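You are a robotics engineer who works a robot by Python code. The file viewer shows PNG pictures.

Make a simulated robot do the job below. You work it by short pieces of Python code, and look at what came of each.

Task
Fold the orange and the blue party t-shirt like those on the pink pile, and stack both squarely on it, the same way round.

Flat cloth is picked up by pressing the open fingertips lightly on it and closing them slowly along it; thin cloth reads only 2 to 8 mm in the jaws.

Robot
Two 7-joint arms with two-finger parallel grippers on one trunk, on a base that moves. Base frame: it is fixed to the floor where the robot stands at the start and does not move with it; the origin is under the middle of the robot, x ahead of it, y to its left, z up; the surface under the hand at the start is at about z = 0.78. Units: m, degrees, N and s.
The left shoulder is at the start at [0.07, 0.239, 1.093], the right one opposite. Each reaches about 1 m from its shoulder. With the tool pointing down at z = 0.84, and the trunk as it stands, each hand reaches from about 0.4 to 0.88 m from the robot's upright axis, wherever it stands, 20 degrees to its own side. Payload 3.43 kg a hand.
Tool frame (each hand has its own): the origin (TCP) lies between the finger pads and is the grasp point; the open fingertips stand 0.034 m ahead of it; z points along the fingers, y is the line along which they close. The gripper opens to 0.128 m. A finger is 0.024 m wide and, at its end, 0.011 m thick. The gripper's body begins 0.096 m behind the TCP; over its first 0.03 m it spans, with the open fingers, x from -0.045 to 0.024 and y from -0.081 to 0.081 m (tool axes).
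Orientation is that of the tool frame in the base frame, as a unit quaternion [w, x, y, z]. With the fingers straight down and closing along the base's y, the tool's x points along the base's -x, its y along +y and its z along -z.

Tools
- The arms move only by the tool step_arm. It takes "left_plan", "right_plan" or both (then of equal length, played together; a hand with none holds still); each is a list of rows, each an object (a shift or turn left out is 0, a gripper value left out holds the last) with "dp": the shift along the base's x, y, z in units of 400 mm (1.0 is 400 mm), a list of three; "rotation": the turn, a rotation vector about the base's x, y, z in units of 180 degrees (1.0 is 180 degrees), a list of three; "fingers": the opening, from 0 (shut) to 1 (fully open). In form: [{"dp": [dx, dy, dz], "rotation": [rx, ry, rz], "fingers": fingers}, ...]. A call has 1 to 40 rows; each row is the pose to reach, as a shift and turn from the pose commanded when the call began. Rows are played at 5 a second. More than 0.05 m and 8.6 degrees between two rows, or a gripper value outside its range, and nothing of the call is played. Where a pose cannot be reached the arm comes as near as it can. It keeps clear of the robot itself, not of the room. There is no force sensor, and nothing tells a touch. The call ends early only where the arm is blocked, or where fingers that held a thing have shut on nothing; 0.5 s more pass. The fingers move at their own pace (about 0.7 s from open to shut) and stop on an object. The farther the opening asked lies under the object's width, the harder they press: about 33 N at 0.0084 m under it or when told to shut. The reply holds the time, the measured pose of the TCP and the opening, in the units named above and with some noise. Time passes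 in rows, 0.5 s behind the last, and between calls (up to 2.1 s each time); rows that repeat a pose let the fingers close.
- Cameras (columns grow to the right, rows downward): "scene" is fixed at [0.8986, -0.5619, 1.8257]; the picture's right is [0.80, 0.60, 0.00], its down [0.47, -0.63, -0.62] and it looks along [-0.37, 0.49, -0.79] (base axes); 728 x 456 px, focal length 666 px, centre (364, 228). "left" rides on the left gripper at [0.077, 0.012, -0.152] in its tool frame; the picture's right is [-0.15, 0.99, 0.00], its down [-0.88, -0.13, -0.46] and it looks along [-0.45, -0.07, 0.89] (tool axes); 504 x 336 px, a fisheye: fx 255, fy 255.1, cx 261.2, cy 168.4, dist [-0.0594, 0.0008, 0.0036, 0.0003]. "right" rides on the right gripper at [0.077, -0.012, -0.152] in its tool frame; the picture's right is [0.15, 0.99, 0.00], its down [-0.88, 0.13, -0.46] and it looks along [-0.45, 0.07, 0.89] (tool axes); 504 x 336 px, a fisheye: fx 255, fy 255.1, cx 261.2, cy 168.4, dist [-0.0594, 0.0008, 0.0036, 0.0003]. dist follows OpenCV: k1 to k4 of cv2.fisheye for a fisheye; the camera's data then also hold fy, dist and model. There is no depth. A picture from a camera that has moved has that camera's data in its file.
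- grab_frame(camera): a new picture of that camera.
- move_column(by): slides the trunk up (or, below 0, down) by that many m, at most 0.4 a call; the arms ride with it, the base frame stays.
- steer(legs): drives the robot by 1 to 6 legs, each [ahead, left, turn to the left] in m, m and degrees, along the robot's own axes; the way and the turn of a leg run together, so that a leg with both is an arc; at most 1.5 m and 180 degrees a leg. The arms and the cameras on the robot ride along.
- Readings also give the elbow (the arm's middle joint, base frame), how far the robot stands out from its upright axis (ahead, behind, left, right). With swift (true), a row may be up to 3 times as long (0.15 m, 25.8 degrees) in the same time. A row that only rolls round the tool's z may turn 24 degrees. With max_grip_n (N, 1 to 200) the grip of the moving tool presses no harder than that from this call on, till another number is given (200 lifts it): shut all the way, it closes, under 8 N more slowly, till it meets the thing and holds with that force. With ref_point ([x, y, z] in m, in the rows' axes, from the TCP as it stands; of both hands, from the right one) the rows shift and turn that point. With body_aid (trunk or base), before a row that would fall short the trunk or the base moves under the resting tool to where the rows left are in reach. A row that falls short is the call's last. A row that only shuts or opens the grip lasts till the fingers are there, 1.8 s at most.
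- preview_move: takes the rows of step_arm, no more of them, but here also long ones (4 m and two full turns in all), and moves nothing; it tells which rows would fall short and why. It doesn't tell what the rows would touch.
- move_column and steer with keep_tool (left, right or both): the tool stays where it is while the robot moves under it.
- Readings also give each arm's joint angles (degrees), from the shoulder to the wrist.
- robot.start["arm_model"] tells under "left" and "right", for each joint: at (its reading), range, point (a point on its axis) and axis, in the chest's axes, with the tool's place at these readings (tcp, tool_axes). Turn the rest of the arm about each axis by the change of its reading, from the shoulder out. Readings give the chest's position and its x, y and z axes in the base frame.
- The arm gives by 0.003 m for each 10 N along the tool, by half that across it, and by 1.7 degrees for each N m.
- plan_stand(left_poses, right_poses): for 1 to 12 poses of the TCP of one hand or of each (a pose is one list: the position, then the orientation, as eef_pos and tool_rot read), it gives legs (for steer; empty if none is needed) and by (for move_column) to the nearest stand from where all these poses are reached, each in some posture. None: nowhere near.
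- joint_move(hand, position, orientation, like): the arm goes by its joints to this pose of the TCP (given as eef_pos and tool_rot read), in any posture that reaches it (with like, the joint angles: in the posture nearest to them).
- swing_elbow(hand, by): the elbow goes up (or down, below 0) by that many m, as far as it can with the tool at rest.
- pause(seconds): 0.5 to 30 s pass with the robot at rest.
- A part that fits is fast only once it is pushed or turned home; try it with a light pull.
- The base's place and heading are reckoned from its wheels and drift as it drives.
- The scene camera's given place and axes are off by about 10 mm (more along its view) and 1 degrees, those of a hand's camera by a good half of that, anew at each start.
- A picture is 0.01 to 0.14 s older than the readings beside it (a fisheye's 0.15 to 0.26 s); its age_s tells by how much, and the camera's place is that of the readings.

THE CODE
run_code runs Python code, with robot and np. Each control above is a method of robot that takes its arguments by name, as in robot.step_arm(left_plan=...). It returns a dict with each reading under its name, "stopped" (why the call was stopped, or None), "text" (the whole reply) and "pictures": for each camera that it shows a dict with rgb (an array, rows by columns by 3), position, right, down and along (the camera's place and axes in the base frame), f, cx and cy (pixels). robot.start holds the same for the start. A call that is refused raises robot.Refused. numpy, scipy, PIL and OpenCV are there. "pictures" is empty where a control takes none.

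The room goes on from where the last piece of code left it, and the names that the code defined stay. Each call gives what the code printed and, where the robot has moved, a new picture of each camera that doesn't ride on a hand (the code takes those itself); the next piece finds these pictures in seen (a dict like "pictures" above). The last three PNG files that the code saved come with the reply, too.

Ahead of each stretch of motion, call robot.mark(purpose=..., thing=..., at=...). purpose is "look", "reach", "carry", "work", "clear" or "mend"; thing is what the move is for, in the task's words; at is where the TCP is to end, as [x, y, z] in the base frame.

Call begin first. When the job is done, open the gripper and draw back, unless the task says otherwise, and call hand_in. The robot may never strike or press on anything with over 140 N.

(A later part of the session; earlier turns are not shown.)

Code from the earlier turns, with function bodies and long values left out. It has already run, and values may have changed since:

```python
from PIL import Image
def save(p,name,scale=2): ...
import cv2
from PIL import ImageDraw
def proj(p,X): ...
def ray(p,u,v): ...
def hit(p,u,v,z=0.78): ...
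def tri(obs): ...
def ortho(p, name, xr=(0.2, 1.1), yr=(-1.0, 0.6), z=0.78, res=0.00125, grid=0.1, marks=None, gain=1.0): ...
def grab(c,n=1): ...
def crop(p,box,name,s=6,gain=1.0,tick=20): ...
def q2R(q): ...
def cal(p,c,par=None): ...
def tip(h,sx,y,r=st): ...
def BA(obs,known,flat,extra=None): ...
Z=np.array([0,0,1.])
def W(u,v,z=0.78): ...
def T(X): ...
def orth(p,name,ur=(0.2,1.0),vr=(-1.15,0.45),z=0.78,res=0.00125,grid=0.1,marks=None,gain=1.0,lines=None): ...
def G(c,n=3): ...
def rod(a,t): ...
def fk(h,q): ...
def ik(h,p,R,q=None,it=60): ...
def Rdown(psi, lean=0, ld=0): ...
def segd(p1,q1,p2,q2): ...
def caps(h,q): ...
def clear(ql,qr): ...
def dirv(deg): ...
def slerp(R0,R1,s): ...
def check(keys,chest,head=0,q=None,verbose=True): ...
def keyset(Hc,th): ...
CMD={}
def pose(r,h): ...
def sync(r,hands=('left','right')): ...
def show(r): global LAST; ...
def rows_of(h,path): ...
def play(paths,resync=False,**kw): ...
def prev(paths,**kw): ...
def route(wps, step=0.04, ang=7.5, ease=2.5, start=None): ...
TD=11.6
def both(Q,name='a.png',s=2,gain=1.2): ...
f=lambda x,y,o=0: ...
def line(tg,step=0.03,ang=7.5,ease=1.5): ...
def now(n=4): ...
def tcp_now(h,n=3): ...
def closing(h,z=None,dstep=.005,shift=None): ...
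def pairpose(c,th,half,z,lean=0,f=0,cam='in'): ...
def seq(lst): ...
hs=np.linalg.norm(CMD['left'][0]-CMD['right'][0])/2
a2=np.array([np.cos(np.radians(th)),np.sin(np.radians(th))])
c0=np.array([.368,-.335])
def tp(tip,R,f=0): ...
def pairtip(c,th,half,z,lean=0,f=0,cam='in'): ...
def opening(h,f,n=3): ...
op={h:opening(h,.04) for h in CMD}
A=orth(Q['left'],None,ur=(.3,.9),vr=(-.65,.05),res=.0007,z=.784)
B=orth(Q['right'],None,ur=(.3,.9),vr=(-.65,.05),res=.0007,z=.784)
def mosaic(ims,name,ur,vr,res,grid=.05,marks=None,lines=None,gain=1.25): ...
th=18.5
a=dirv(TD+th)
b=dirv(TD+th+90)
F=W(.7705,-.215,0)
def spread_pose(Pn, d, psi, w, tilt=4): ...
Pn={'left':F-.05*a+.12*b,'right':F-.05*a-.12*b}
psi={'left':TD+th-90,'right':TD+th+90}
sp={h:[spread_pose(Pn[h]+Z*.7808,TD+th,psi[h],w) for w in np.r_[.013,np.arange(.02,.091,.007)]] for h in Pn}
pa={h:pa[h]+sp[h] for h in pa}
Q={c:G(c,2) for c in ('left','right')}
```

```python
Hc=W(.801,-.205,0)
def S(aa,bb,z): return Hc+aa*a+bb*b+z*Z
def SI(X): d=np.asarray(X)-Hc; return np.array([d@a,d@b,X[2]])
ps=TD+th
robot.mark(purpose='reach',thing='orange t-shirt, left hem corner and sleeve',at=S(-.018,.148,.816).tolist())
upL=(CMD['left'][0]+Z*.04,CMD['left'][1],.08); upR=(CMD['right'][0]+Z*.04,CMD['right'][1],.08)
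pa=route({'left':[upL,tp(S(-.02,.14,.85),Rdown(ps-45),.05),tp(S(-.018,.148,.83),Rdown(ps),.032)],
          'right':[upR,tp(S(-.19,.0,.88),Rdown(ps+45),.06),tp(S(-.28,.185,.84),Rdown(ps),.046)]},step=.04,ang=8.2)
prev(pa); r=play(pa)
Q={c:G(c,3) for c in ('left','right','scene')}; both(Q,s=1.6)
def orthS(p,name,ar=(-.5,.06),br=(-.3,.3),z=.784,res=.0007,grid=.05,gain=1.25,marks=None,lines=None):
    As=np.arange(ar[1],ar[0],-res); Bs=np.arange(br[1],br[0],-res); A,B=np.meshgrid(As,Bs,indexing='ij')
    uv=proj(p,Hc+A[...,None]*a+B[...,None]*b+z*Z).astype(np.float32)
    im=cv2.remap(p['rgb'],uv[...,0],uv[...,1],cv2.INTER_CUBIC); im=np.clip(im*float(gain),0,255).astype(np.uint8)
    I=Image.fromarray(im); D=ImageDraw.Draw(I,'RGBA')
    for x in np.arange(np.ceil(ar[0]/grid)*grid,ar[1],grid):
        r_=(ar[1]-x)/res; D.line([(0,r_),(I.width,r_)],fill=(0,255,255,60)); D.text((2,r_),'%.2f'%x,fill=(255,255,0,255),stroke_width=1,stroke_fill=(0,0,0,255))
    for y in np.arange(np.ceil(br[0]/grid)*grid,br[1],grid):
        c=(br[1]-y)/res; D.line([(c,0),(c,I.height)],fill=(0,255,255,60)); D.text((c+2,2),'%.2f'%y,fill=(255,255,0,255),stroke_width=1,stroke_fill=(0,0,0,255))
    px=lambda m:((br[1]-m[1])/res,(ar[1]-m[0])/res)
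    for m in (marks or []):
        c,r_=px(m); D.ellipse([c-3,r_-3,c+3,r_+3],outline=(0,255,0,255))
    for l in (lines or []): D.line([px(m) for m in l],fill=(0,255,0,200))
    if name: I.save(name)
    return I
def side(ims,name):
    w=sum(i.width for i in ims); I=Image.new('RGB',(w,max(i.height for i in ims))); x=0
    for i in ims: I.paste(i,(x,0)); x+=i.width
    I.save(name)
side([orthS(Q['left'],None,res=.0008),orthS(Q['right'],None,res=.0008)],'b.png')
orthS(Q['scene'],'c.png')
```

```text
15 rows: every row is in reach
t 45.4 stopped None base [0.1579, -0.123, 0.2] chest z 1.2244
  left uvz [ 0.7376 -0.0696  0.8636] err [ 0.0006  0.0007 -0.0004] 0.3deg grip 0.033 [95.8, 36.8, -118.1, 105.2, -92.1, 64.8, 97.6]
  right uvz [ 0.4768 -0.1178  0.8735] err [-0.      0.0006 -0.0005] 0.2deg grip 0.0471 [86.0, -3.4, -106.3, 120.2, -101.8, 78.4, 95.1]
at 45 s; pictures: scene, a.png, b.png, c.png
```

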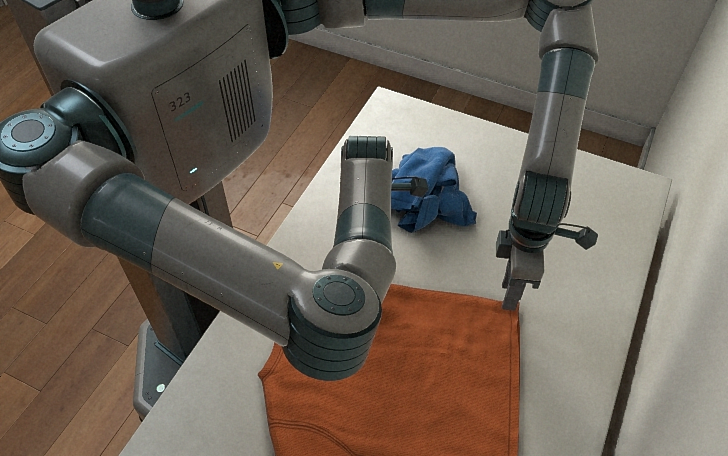

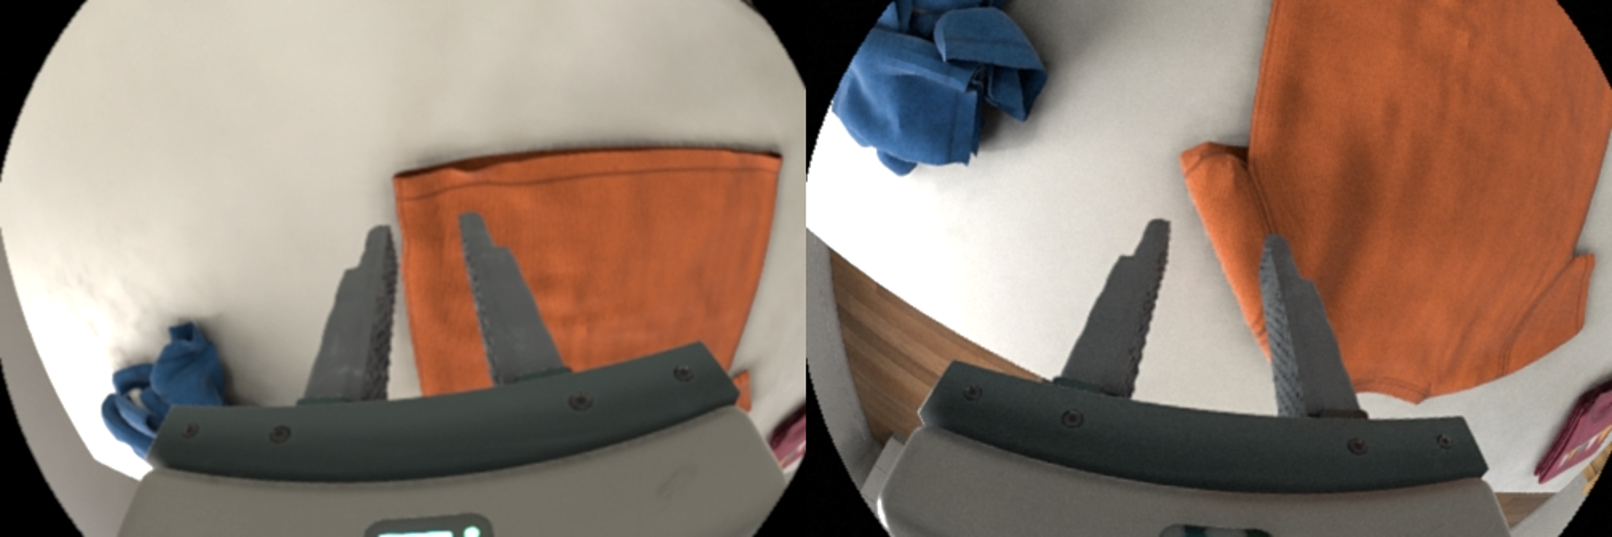

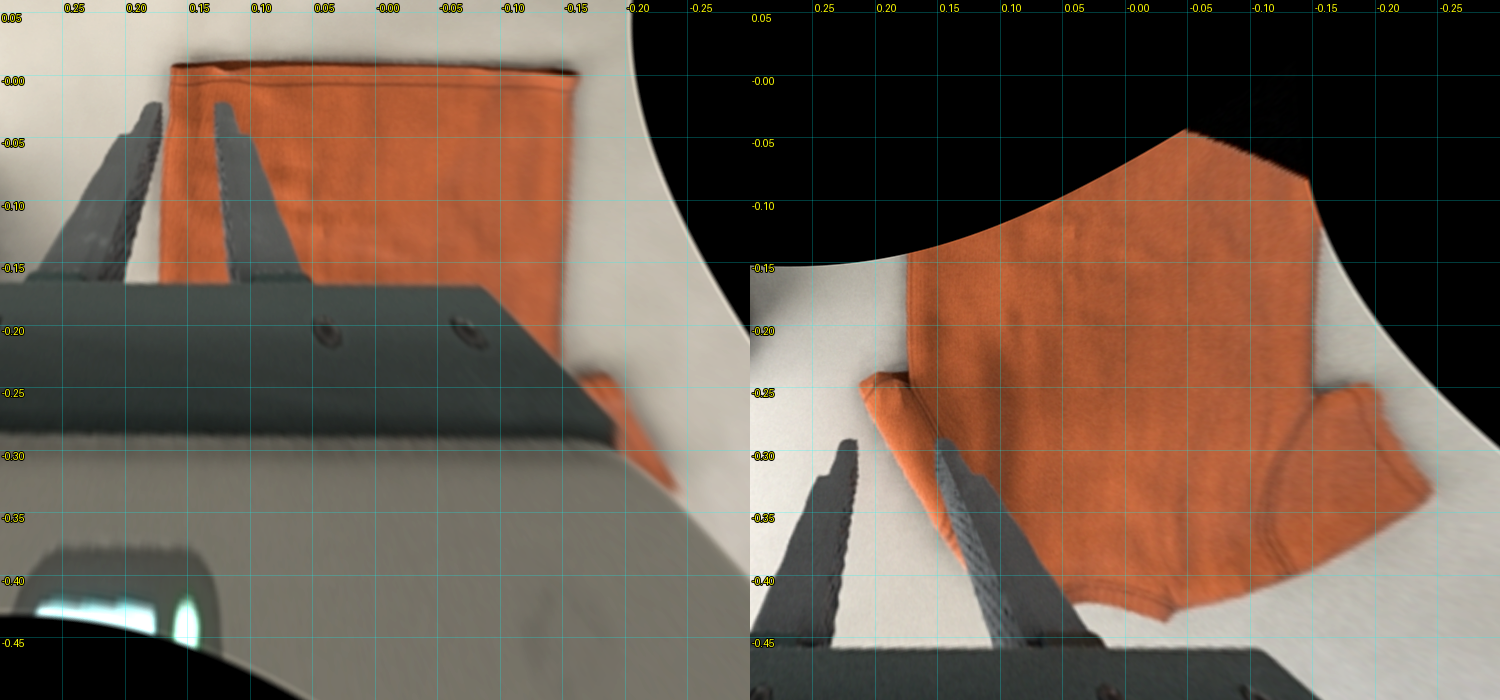

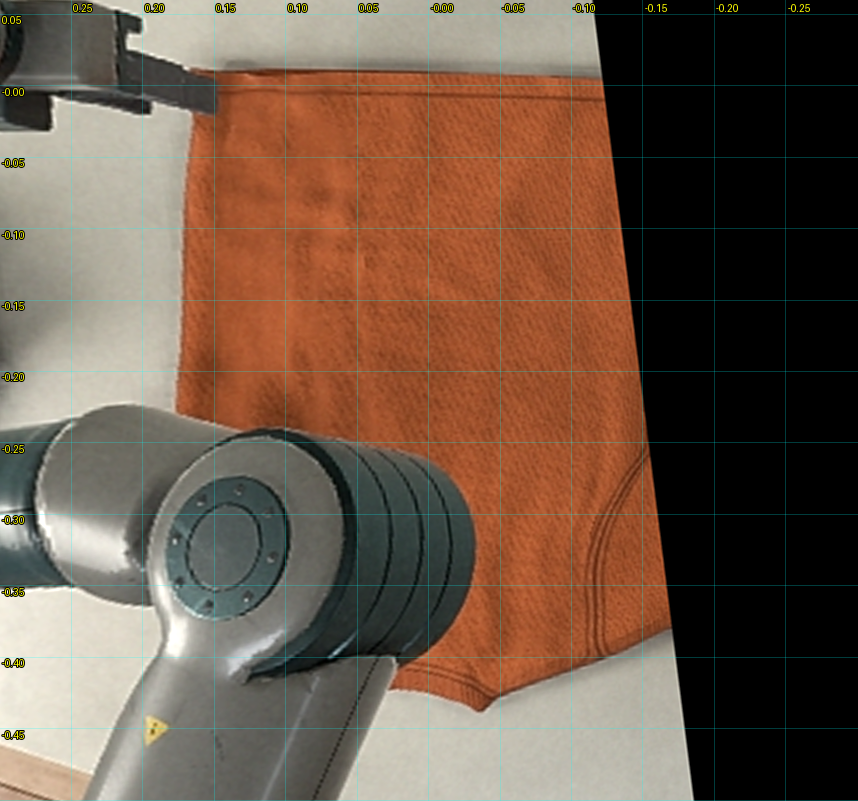

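```python
Hc=S(.006,.002,0); th=16.3; a=dirv(TD+th); b=dirv(TD+th+90); ps=TD+th
ZP=.7797   # commanded fingertip height for a light press on two layers
robot.mark(purpose='reach',thing='orange t-shirt, pinch left side',at=S(-.02,.129,.815).tolist())
pa=route({'left':[tp(S(-.02,.144,ZP),Rdown(ps),.032)],'right':[tp(S(-.277,.181,ZP+.001),Rdown(ps),.04)]},step=.02,ease=1.5)
def closing_from(P,shift,n):
    p,R,f=P; out=[(p+shift*(i/n),R,f*(1-i/n)) for i in range(1,n+1)]
    return [P]+out+[out[-1]]
pa={'left':pa['left']+closing_from(pa['left'][-1],-.0145*b,7),'right':pa['right']+closing_from(pa['right'][-1],-.017*b,7)}
r=play(pa)
Q={c:G(c,2) for c in ('left','right')}; both(Q,s=1.6)
```

```text
t 48.5 stopped None base [0.1579, -0.123, 0.2] chest z 1.2236
  left uvz [ 0.7516 -0.0817  0.816 ] err [0.0011 0.0008 0.0023] 0.2deg grip 0.0057 [90.6, 33.6, -118.2, 98.8, -94.4, 62.4, 94.1]
  right uvz [ 0.4942 -0.1194  0.8178] err [0.     0.0021 0.0031] 0.2deg grip 0.0033 [81.6, -2.8, -111.0, 114.8, -107.2, 75.2, 93.7]
at 49 s; pictures: scene, a.png
```

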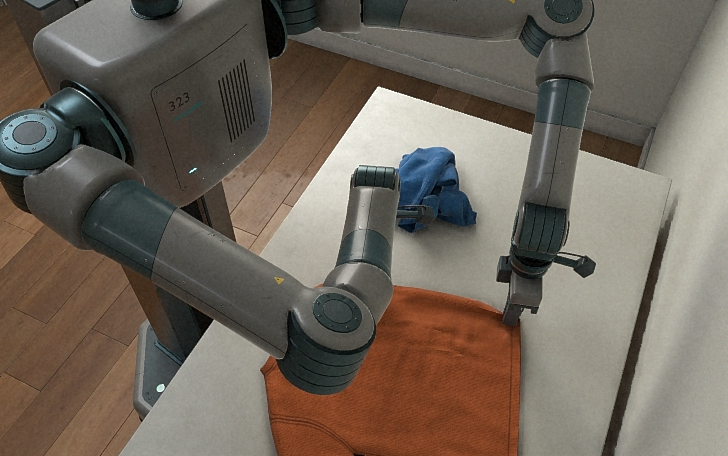

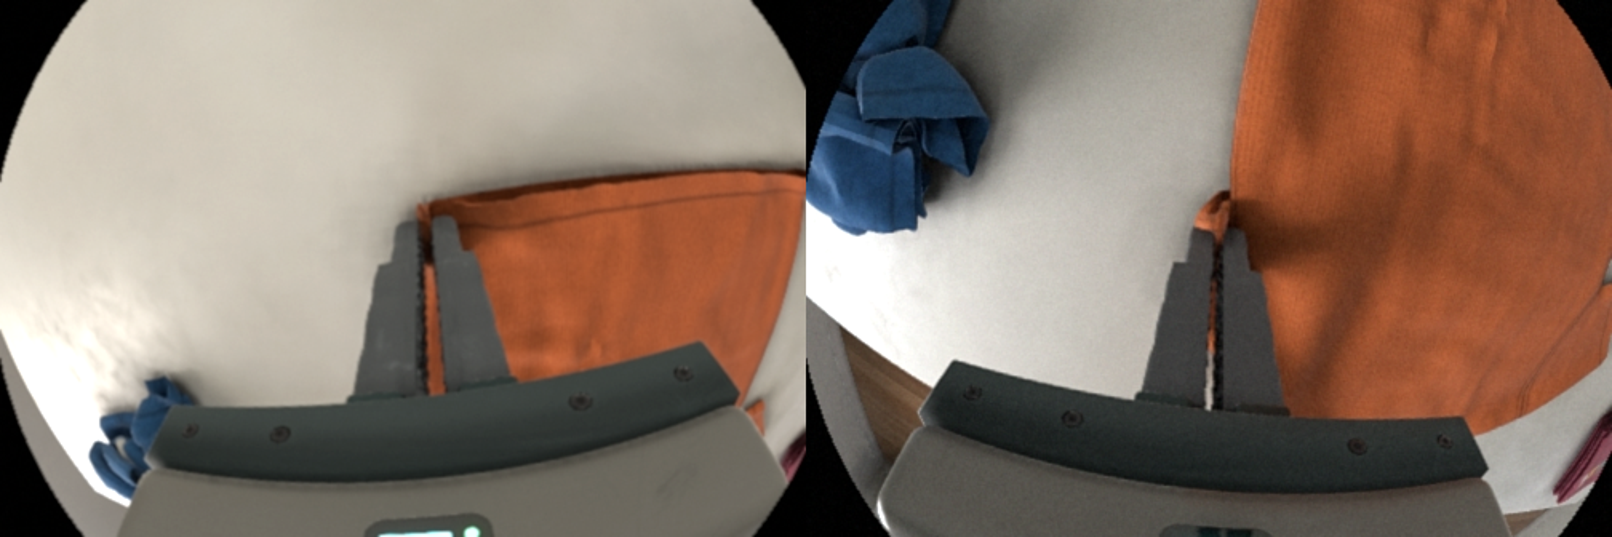

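```python
def tipof(h): p,R,f=CMD[h]; return p+0.034*R[:,2]
def arc_side(sg,w,ends,lean=25,zend=.797,extra=.008,n=6):
    wp={}
    for h in ends:
        a0,b0,_=SI(tipof(h)); b1=ends[h]; rad=abs(b0-b1)/2; mid=(b0+b1)/2; L=[]
        for i in range(1,n+1):
            t=np.pi*i/n
            L.append(tp(S(a0,mid+sg*rad*np.cos(t),.783+(rad+extra)*np.sin(t)+(zend-.783)*i/n),Rdown(ps,lean*max(0,(i/n-.2)/.8),ps-90*sg),0))
        wp[h]=L
    return route(wp,step=.022,ang=6)
robot.mark(purpose='work',thing='orange t-shirt, fold left side',at=S(-.02,.04,.83).tolist())
pa=arc_side(1,.091,{'left':.052,'right':.018}); prev(pa)
r=play(pa)
Q={c:G(c,3) for c in ('left','right','scene')}; both(Q,s=1.6)
gl=[[(.05,x),(-.48,x)] for x in(.088,-.088)]
side([orthS(Q['left'],None,res=.0008,lines=gl,z=.787),orthS(Q['right'],None,res=.0008,lines=gl,z=.787)],'b.png')
orthS(Q['scene'],'c.png',lines=gl,z=.787)
```

```text
15 rows: every row is in reach
t 52.8 stopped None base [0.1579, -0.123, 0.2] chest z 1.2241
  left uvz [ 0.7767 -0.1718  0.8276] err [ 0.0004 -0.0011 -0.0002] 0.2deg grip 0.0039 [89.0, 6.9, -120.5, 68.2, -80.3, 86.2, 86.9]
  right uvz [ 0.5398 -0.2753  0.8278] err [ 0.0006  0.0002 -0.    ] 0.2deg grip 0.003 [76.2, 33.6, -103.4, 118.6, -96.4, 56.2, 54.8]
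at 54 s; pictures: scene, a.png, b.png, c.png
```

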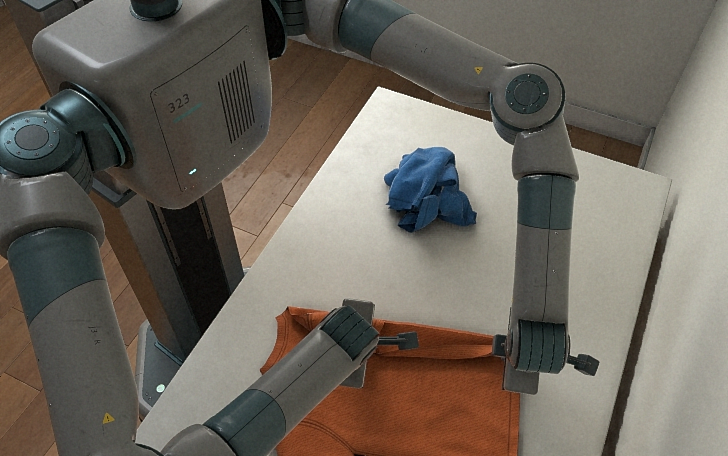

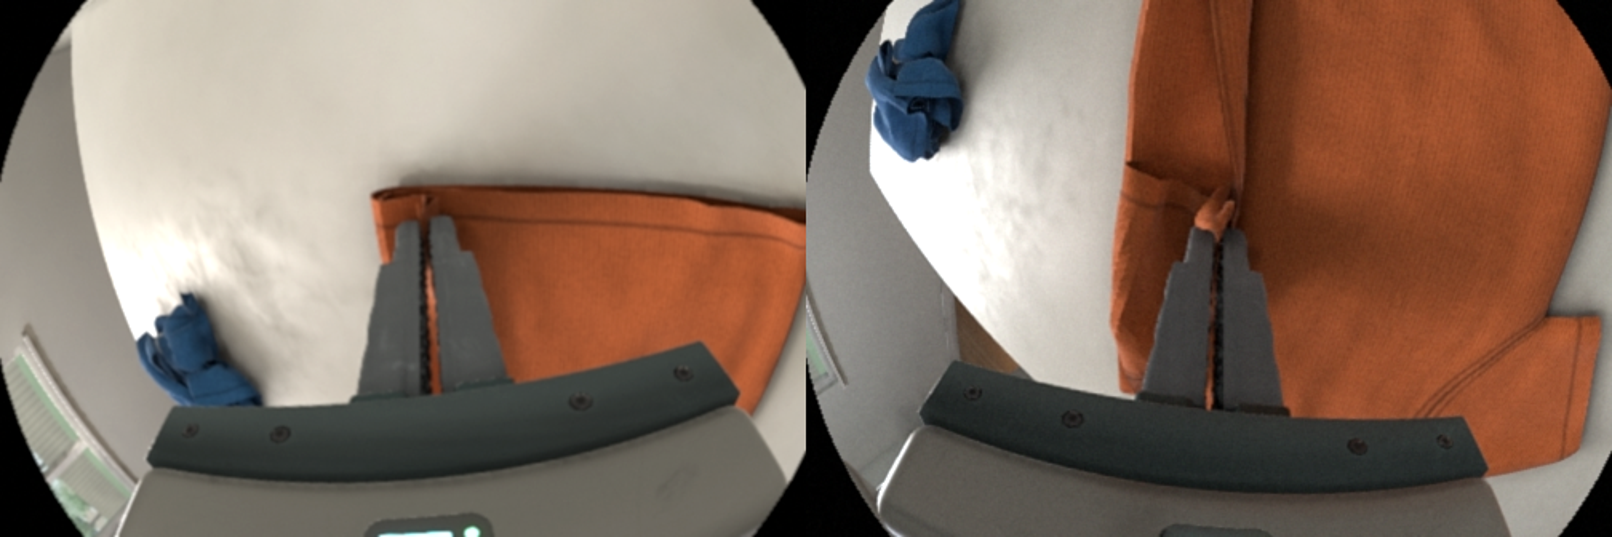

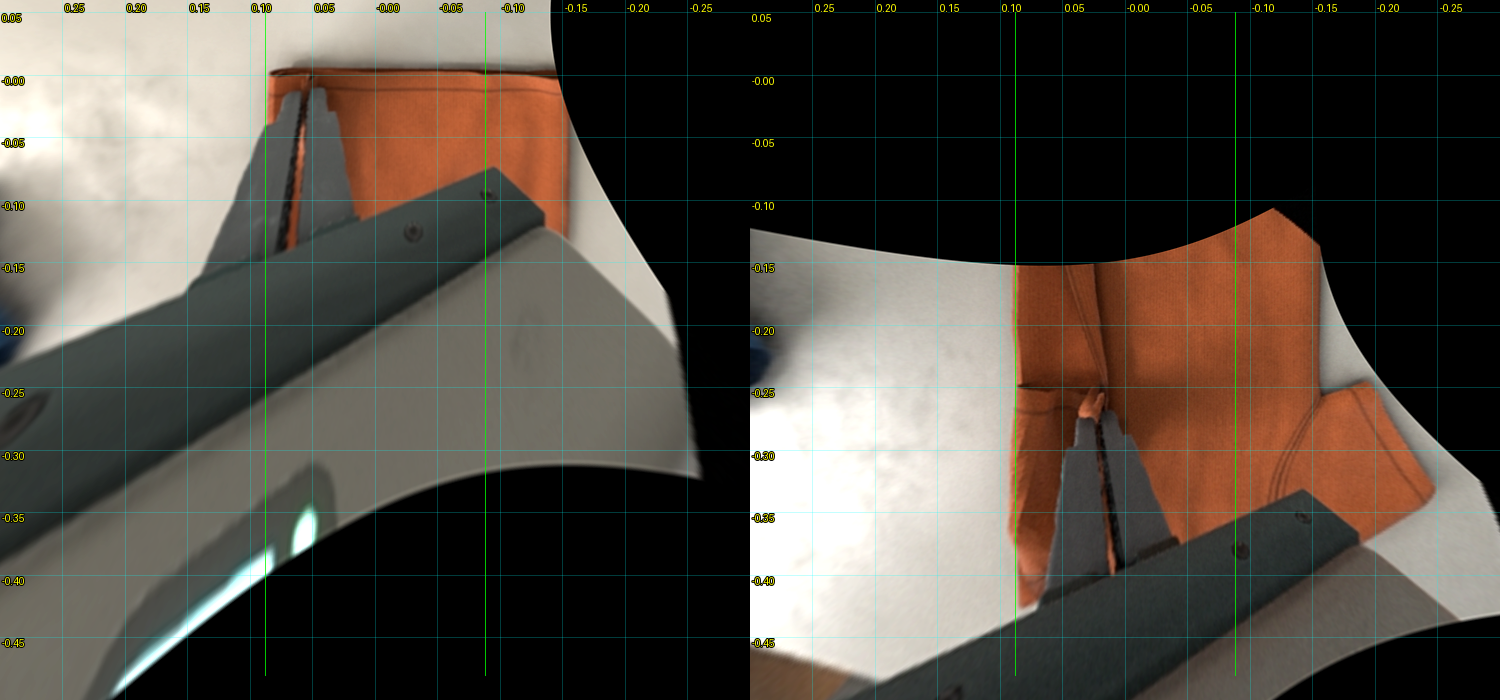

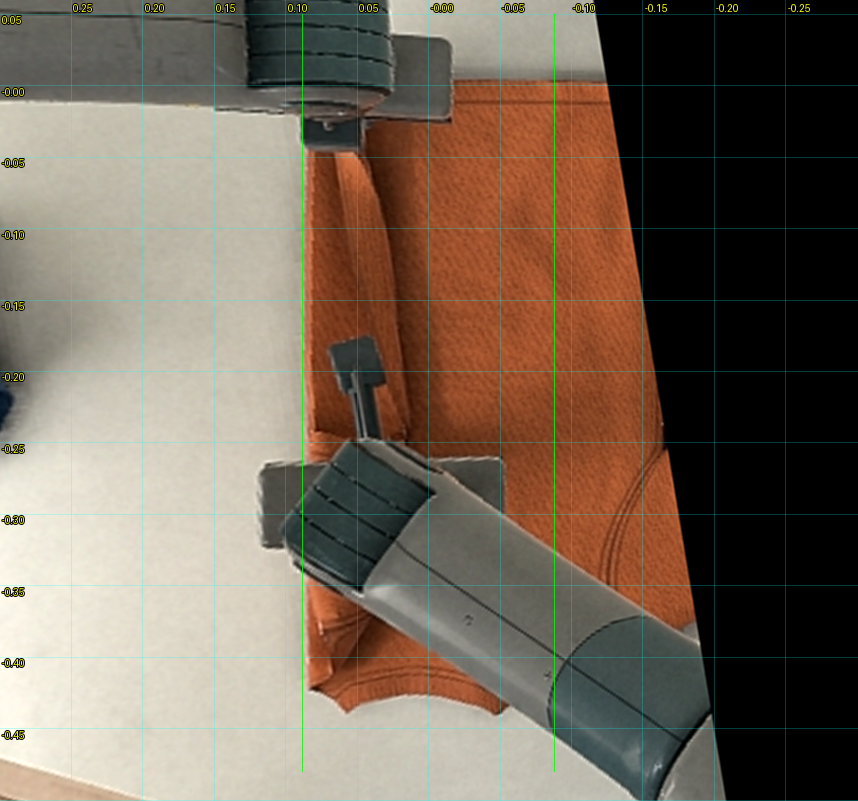

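```python
robot.mark(purpose='clear',thing='orange t-shirt',at=S(-.02,.06,.88).tolist())
op={h:opening(h,.03,2) for h in CMD}
pa=route({'left':[tp(S(-.02,.04,.82),Rdown(ps,18,ps-90),.034),tp(S(-.025,.06,.85),Rdown(ps),.03)],
          'right':[tp(S(-.277,.005,.825),Rdown(ps,18,ps-90),.034),tp(S(-.28,.02,.87),Rdown(ps),.04)]},step=.03,start={h:op[h][-1] for h in op})
r=play({h:op[h]+pa[h] for h in op})
Q={c:G(c,3) for c in ('left','right','scene')}; both(Q,s=1.6)
side([orthS(Q['left'],None,br=(-.15,.2),res=.0006,lines=gl,z=.79),orthS(Q['right'],None,br=(-.15,.2),res=.0006,lines=gl,z=.79)],'b.png')
orthS(Q['scene'],'c.png',lines=gl,z=.787)
```

```text
t 56.2 stopped None base [0.1579, -0.123, 0.2] chest z 1.2232
  left uvz [ 0.7659 -0.1508  0.8837] err [ 0.0007 -0.0002 -0.0003] 0.3deg grip 0.03 [95.9, 26.4, -115.0, 94.9, -86.5, 67.2, 94.4]
  right uvz [ 0.5321 -0.2603  0.9034] err [ 0.0004  0.0003 -0.0006] 0.2deg grip 0.039 [90.8, 18.4, -105.6, 126.3, -99.0, 77.2, 80.9]
at 56 s; pictures: scene, a.png, b.png, c.png
```

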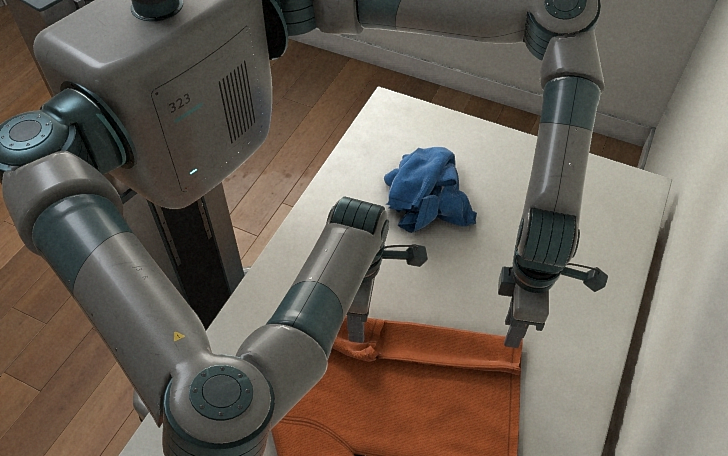

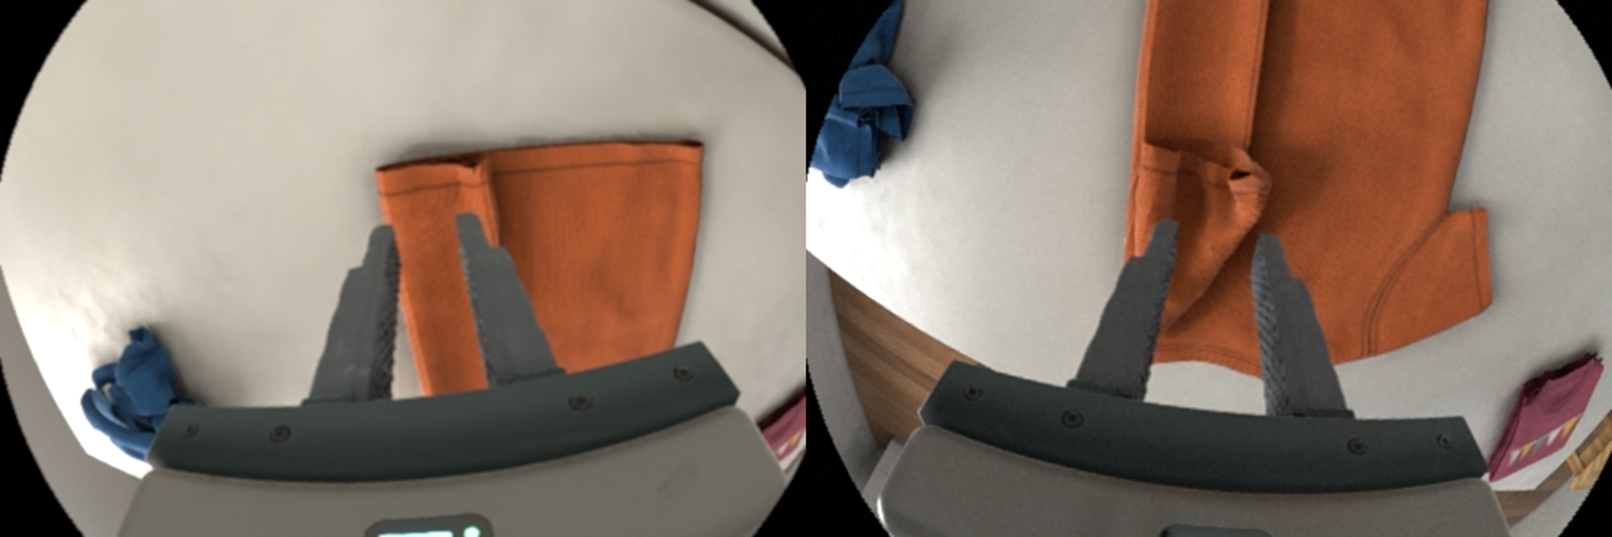

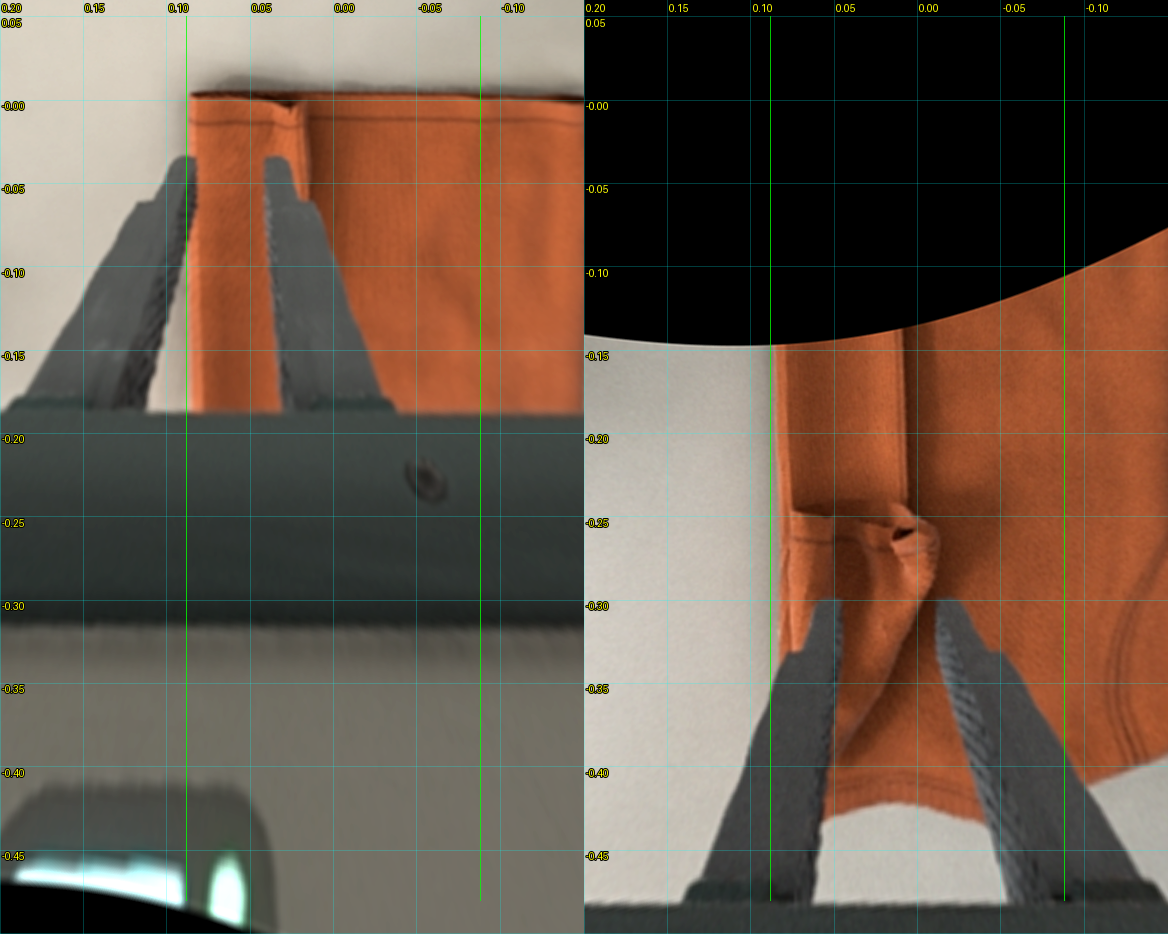

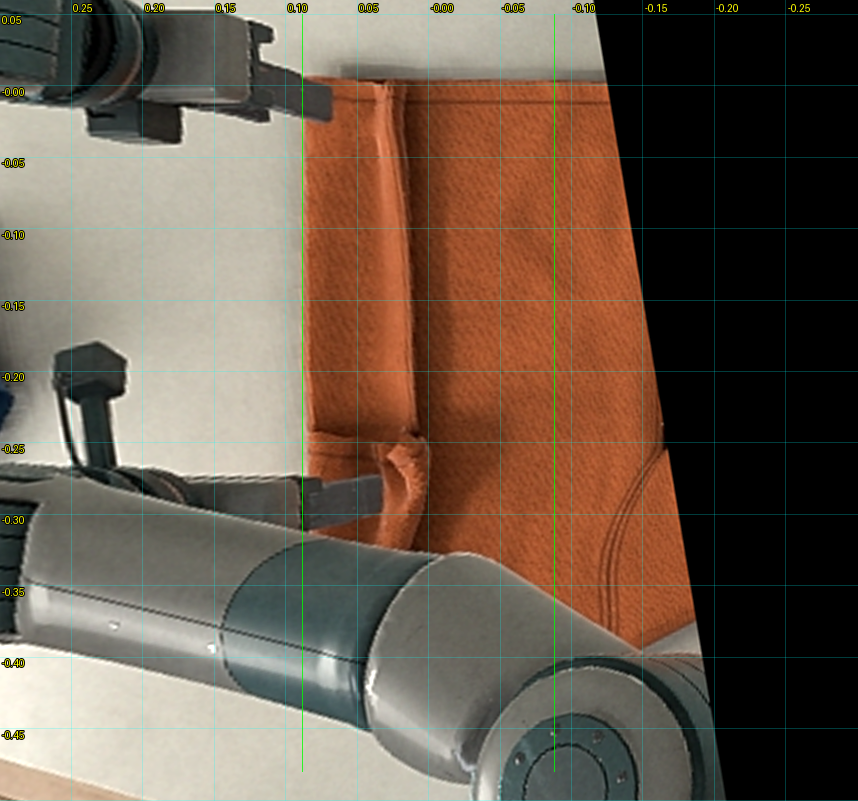

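```python
robot.mark(purpose='mend',thing='orange t-shirt, lay the left sleeve flat',at=S(-.2625,.054,.823).tolist())
pa=route({'right':[tp(S(-.2635,.054,.82),Rdown(ps-24),.03),tp(S(-.2635,.054,.7875),Rdown(ps-24),.03)]},step=.025,ease=1.5)
pa['right']+=closing_from(pa['right'][-1],0*b,6)
r=play(pa)
Q={c:G(c,2) for c in ('left','right')}; crop(Q['right'],(150,60,400,270),'a.png',4,1.4,0)
```

```text
t 64.5 stopped None base [0.1579, -0.123, 0.2] chest z 1.2245
  left uvz [ 0.7658 -0.1503  0.8836] err [ 0.0006  0.0004 -0.0004] 0.3deg grip 0.03 [95.8, 26.4, -115.1, 94.8, -86.5, 67.2, 94.3]
  right uvz [ 0.5388 -0.2221  0.8214] err [ 0.0008  0.0013 -0.0001] 0.2deg grip 0.0036 [81.5, 12.6, -109.1, 118.1, -107.9, 75.8, 105.2]
at 64 s; pictures: scene, a.png
```

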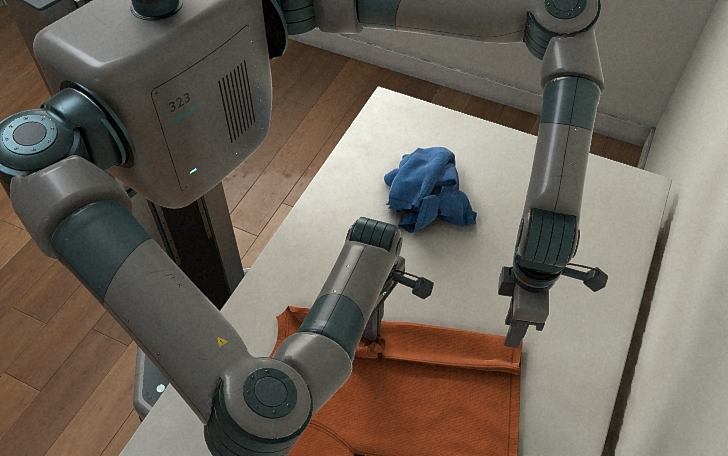

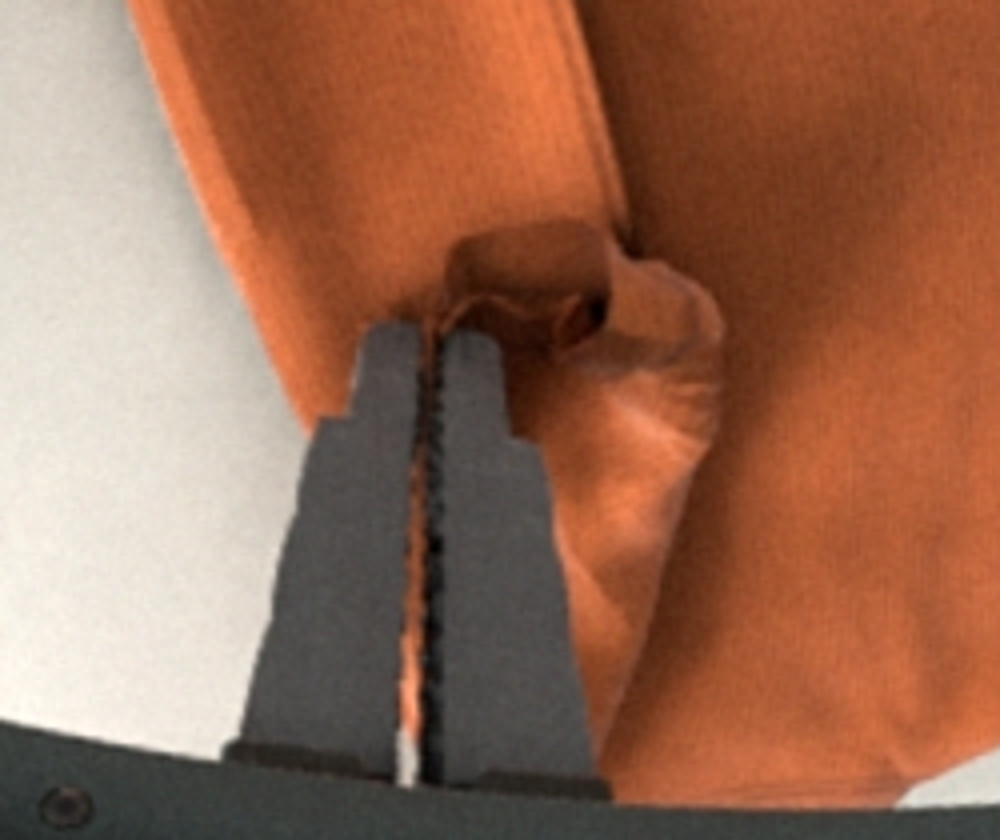

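```python
R0=Rdown(ps-24); dd=ps+246
robot.mark(purpose='mend',thing='orange t-shirt, lay the left sleeve flat',at=S(-.325,-.055,.83).tolist())
pa=route({'right':[tp(S(-.272,.04,.825),R0),tp(S(-.293,.002,.845),Rdown(ps-24,8,dd)),tp(S(-.313,-.034,.828),Rdown(ps-24,18,dd)),tp(S(-.321,-.048,.80),Rdown(ps-24,25,dd))]},step=.022,ang=6)
r=play(pa)
Q={c:G(c,3) for c in ('right','scene')}; crop(Q['right'],(100,0,440,270),'a.png',3,1.4,0)
orthS(Q['scene'],'c.png',lines=gl,z=.787)
```

```text
t 67.0 stopped None base [0.1579, -0.123, 0.2] chest z 1.2241
  left uvz [ 0.7656 -0.1512  0.8837] err [ 0.0004 -0.0006 -0.0003] 0.3deg grip 0.03 [95.8, 26.4, -115.0, 94.8, -86.4, 67.2, 94.3]
  right uvz [ 0.5106 -0.3519  0.8305] err [ 0.0011 -0.0002 -0.0003] 0.3deg grip 0.0033 [76.3, 48.1, -106.9, 130.0, -111.1, 51.0, 80.4]
at 67 s; pictures: scene, a.png, c.png
```

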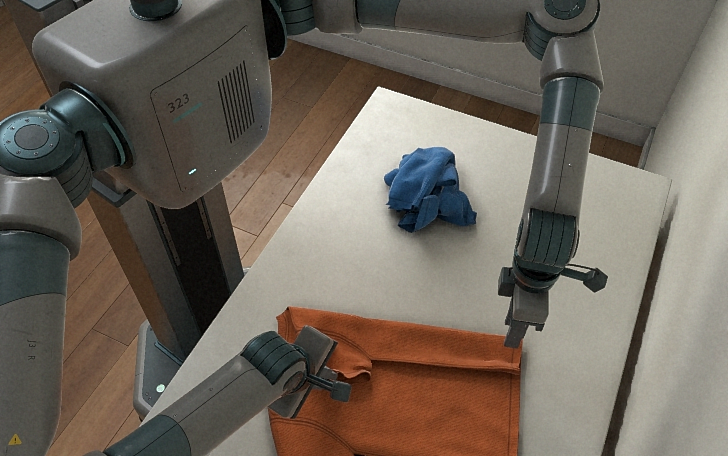

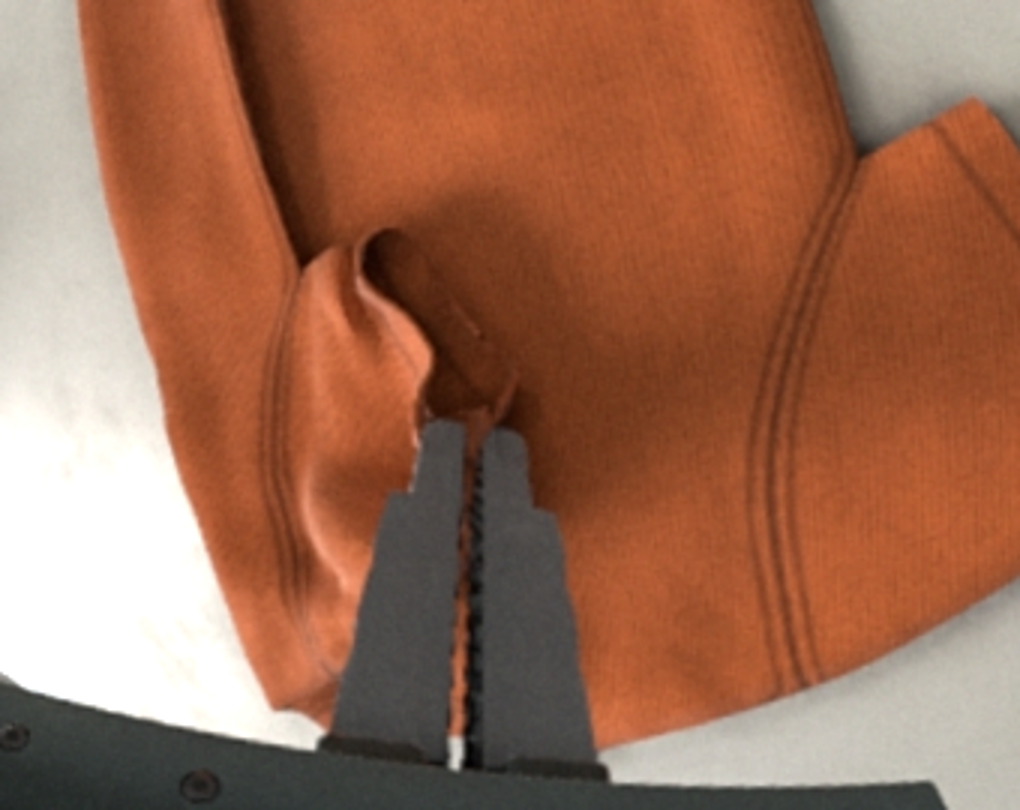

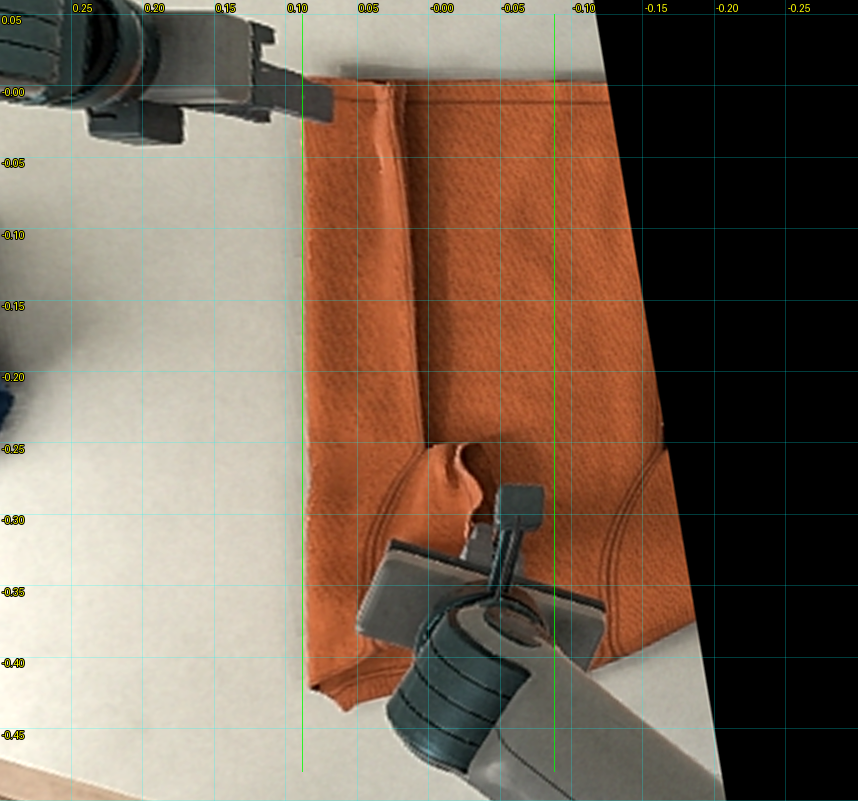

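```python
robot.mark(purpose='reach',thing='orange t-shirt, right hem corner and sleeve',at=S(-.02,-.146,.86).tolist())
op={'right':opening('right',.03,2),'left':[tuple(CMD['left'])]*2}
pa=route({'left':[tp(S(-.024,.02,.855),Rdown(ps),.032),tp(S(-.022,-.06,.85),Rdown(ps),.032),tp(S(-.02,-.146,.83),Rdown(ps),.032)],
          'right':[tp(S(-.335,-.085,.81),Rdown(ps-24,20,dd),.032),tp(S(-.33,-.15,.84),Rdown(ps-12,8,dd),.032),tp(S(-.318,-.222,.83),Rdown(ps),.032)]},step=.03,start={h:op[h][-1] for h in op})
pa={h:op[h]+pa[h] for h in op}; prev(pa)
r=play(pa)
Q={c:G(c,3) for c in ('left','right','scene')}; both(Q,s=1.6)
side([orthS(Q['left'],None,res=.0008,lines=gl),orthS(Q['right'],None,res=.0008,lines=gl)],'b.png')
orthS(Q['scene'],'c.png',lines=gl,z=.787)
```

```text
12 rows: every row is in reach
t 75.7 stopped None base [0.1579, -0.123, 0.2] chest z 1.2242
  left uvz [ 0.8281 -0.3472  0.8632] err [ 0.0003 -0.0003 -0.0008] 0.3deg grip 0.033 [87.2, -2.8, -109.4, 50.1, -79.6, 73.4, 79.7]
  right uvz [ 0.5639 -0.5038  0.8634] err [ 0.0008 -0.0003 -0.0006] 0.4deg grip 0.0303 [91.5, 49.8, -113.2, 120.9, -100.8, 70.6, 44.6]
at 76 s; pictures: scene, a.png, b.png, c.png
```

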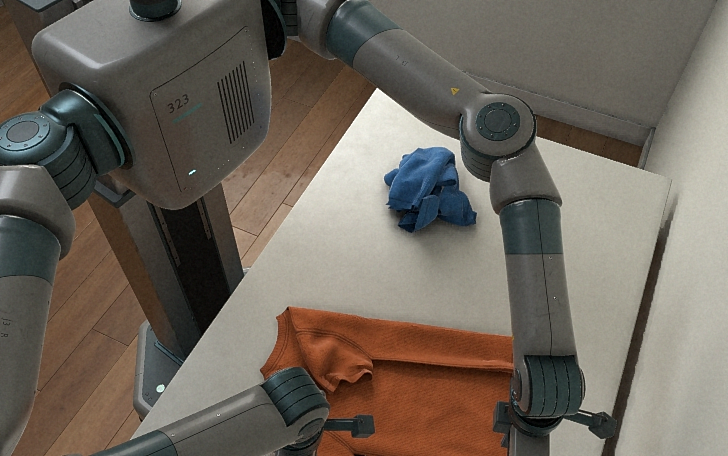

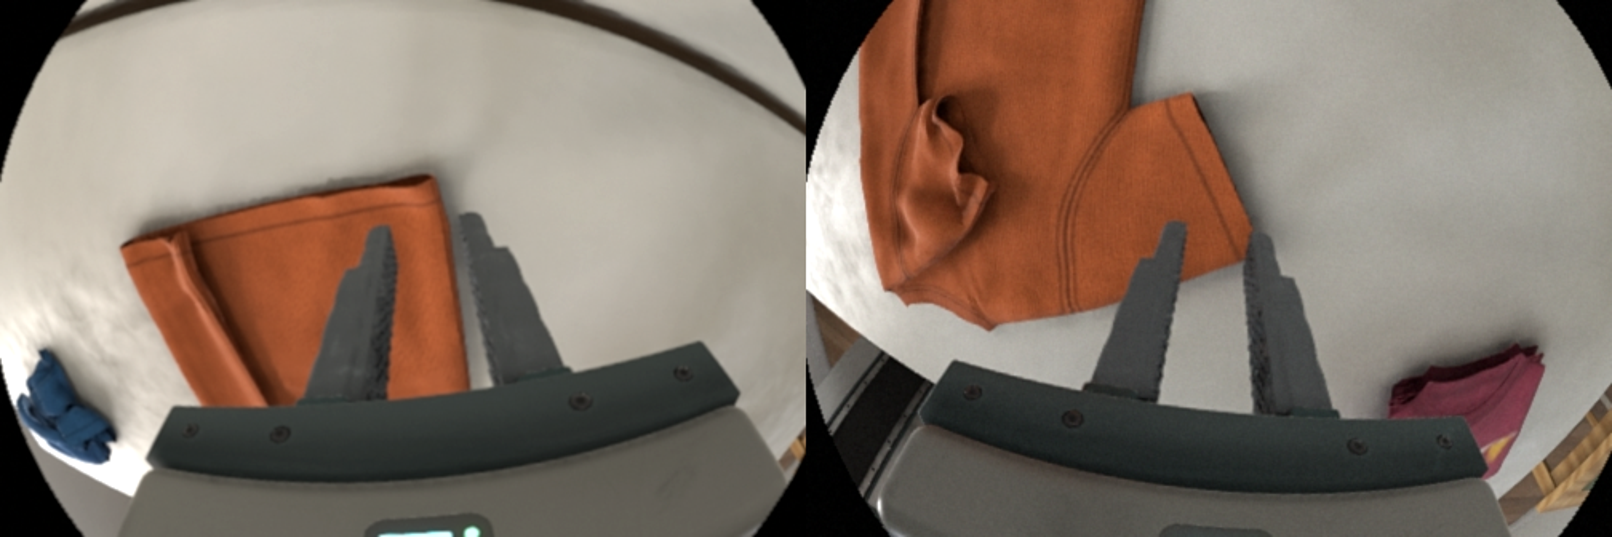

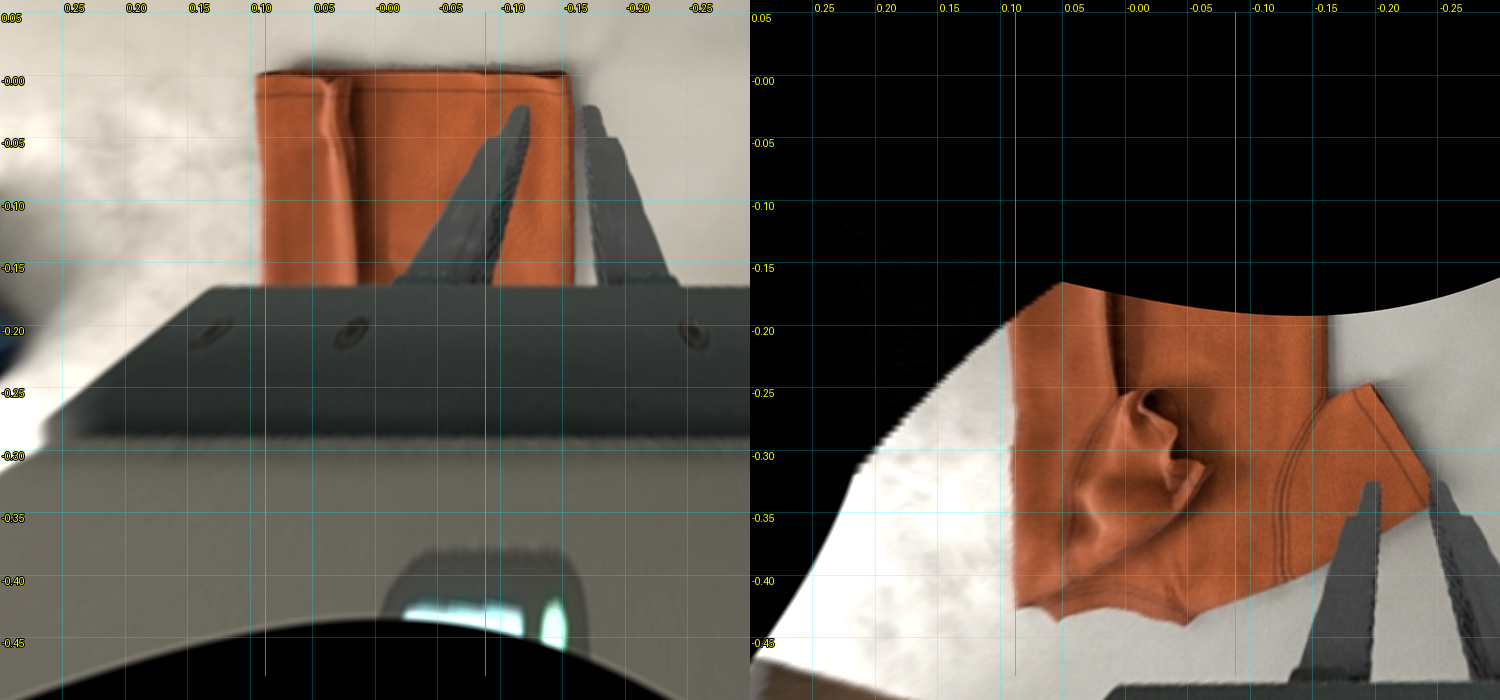

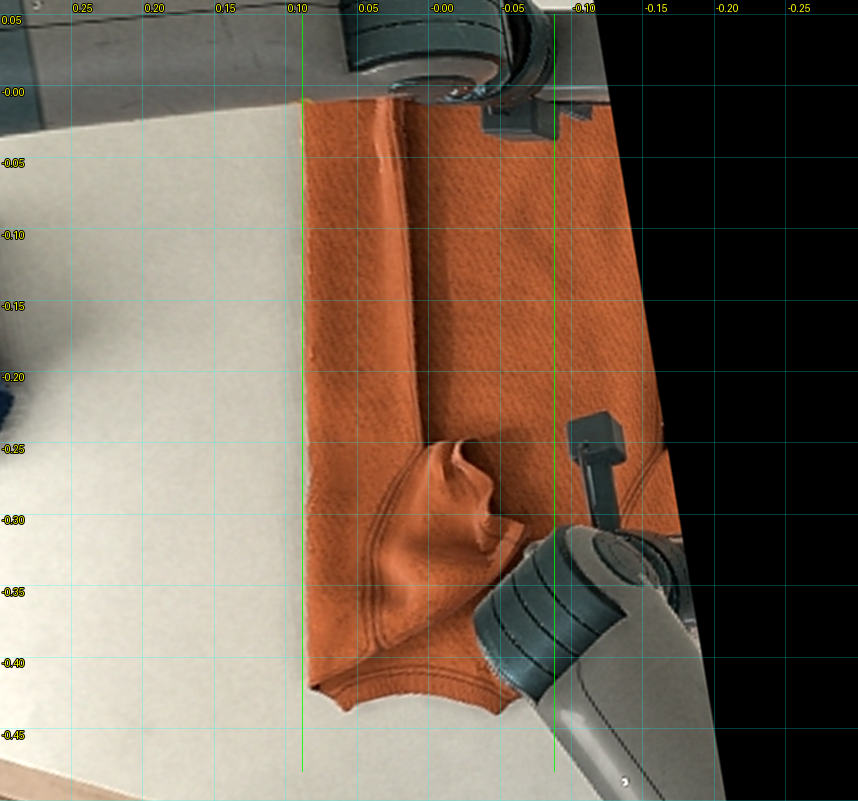

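```python
robot.mark(purpose='reach',thing='orange t-shirt, pinch right side',at=S(-.02,-.125,.815).tolist())
pa=route({'left':[tp(S(-.02,-.139,ZP),Rdown(ps),.032)],'right':[tp(S(-.321,-.221,ZP),Rdown(ps),.032)]},step=.02,ease=1.5)
pa={h:pa[h]+closing_from(pa[h][-1],.0145*b,7) for h in pa}
r=play(pa)
ok=min(r['left_grip_width'],r['right_grip_width'])>.002
if ok:
    robot.mark(purpose='work',thing='orange t-shirt, fold right side',at=S(-.02,-.045,.83).tolist())
    pa=arc_side(-1,.09,{'left':-.055,'right':.027},extra=.004,zend=.799); prev(pa)
    r=play(pa)
Q={c:G(c,3) for c in ('left','right','scene')}; both(Q,s=1.6)
side([orthS(Q['left'],None,res=.0008,lines=gl,z=.787),orthS(Q['right'],None,res=.0008,lines=gl,z=.787)],'b.png')
orthS(Q['scene'],'c.png',lines=gl,z=.787)
```

```text
t 78.9 stopped None base [0.1579, -0.123, 0.2] chest z 1.2233
  left uvz [ 0.8219 -0.3279  0.8161] err [ 0.0001 -0.0015  0.0024] 0.4deg grip 0.0042 [84.1, -0.6, -111.2, 53.1, -82.2, 69.3, 81.2]
  right uvz [ 0.5575 -0.49    0.8161] err [ 0.0015 -0.0005  0.0024] 0.4deg grip 0.003 [86.5, 47.4, -114.9, 119.8, -106.9, 67.4, 48.1]
21 rows: every row is in reach
t 84.6 stopped None base [0.1579, -0.123, 0.2] chest z 1.2231
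  left uvz [ 0.7985 -0.2451  0.8295] err [ 0.0003  0.0007 -0.0003] 0.2deg grip 0.0042 [85.1, 26.0, -110.4, 89.7, -97.0, 42.6, 94.5]
  right uvz [ 0.4875 -0.2511  0.8289] err [ 0.0011  0.0004 -0.0009] 0.3deg grip 0.003 [86.5, -2.4, -119.3, 122.8, -105.1, 92.4, 101.4]
at 85 s; pictures: scene, a.png, b.png, c.png
```

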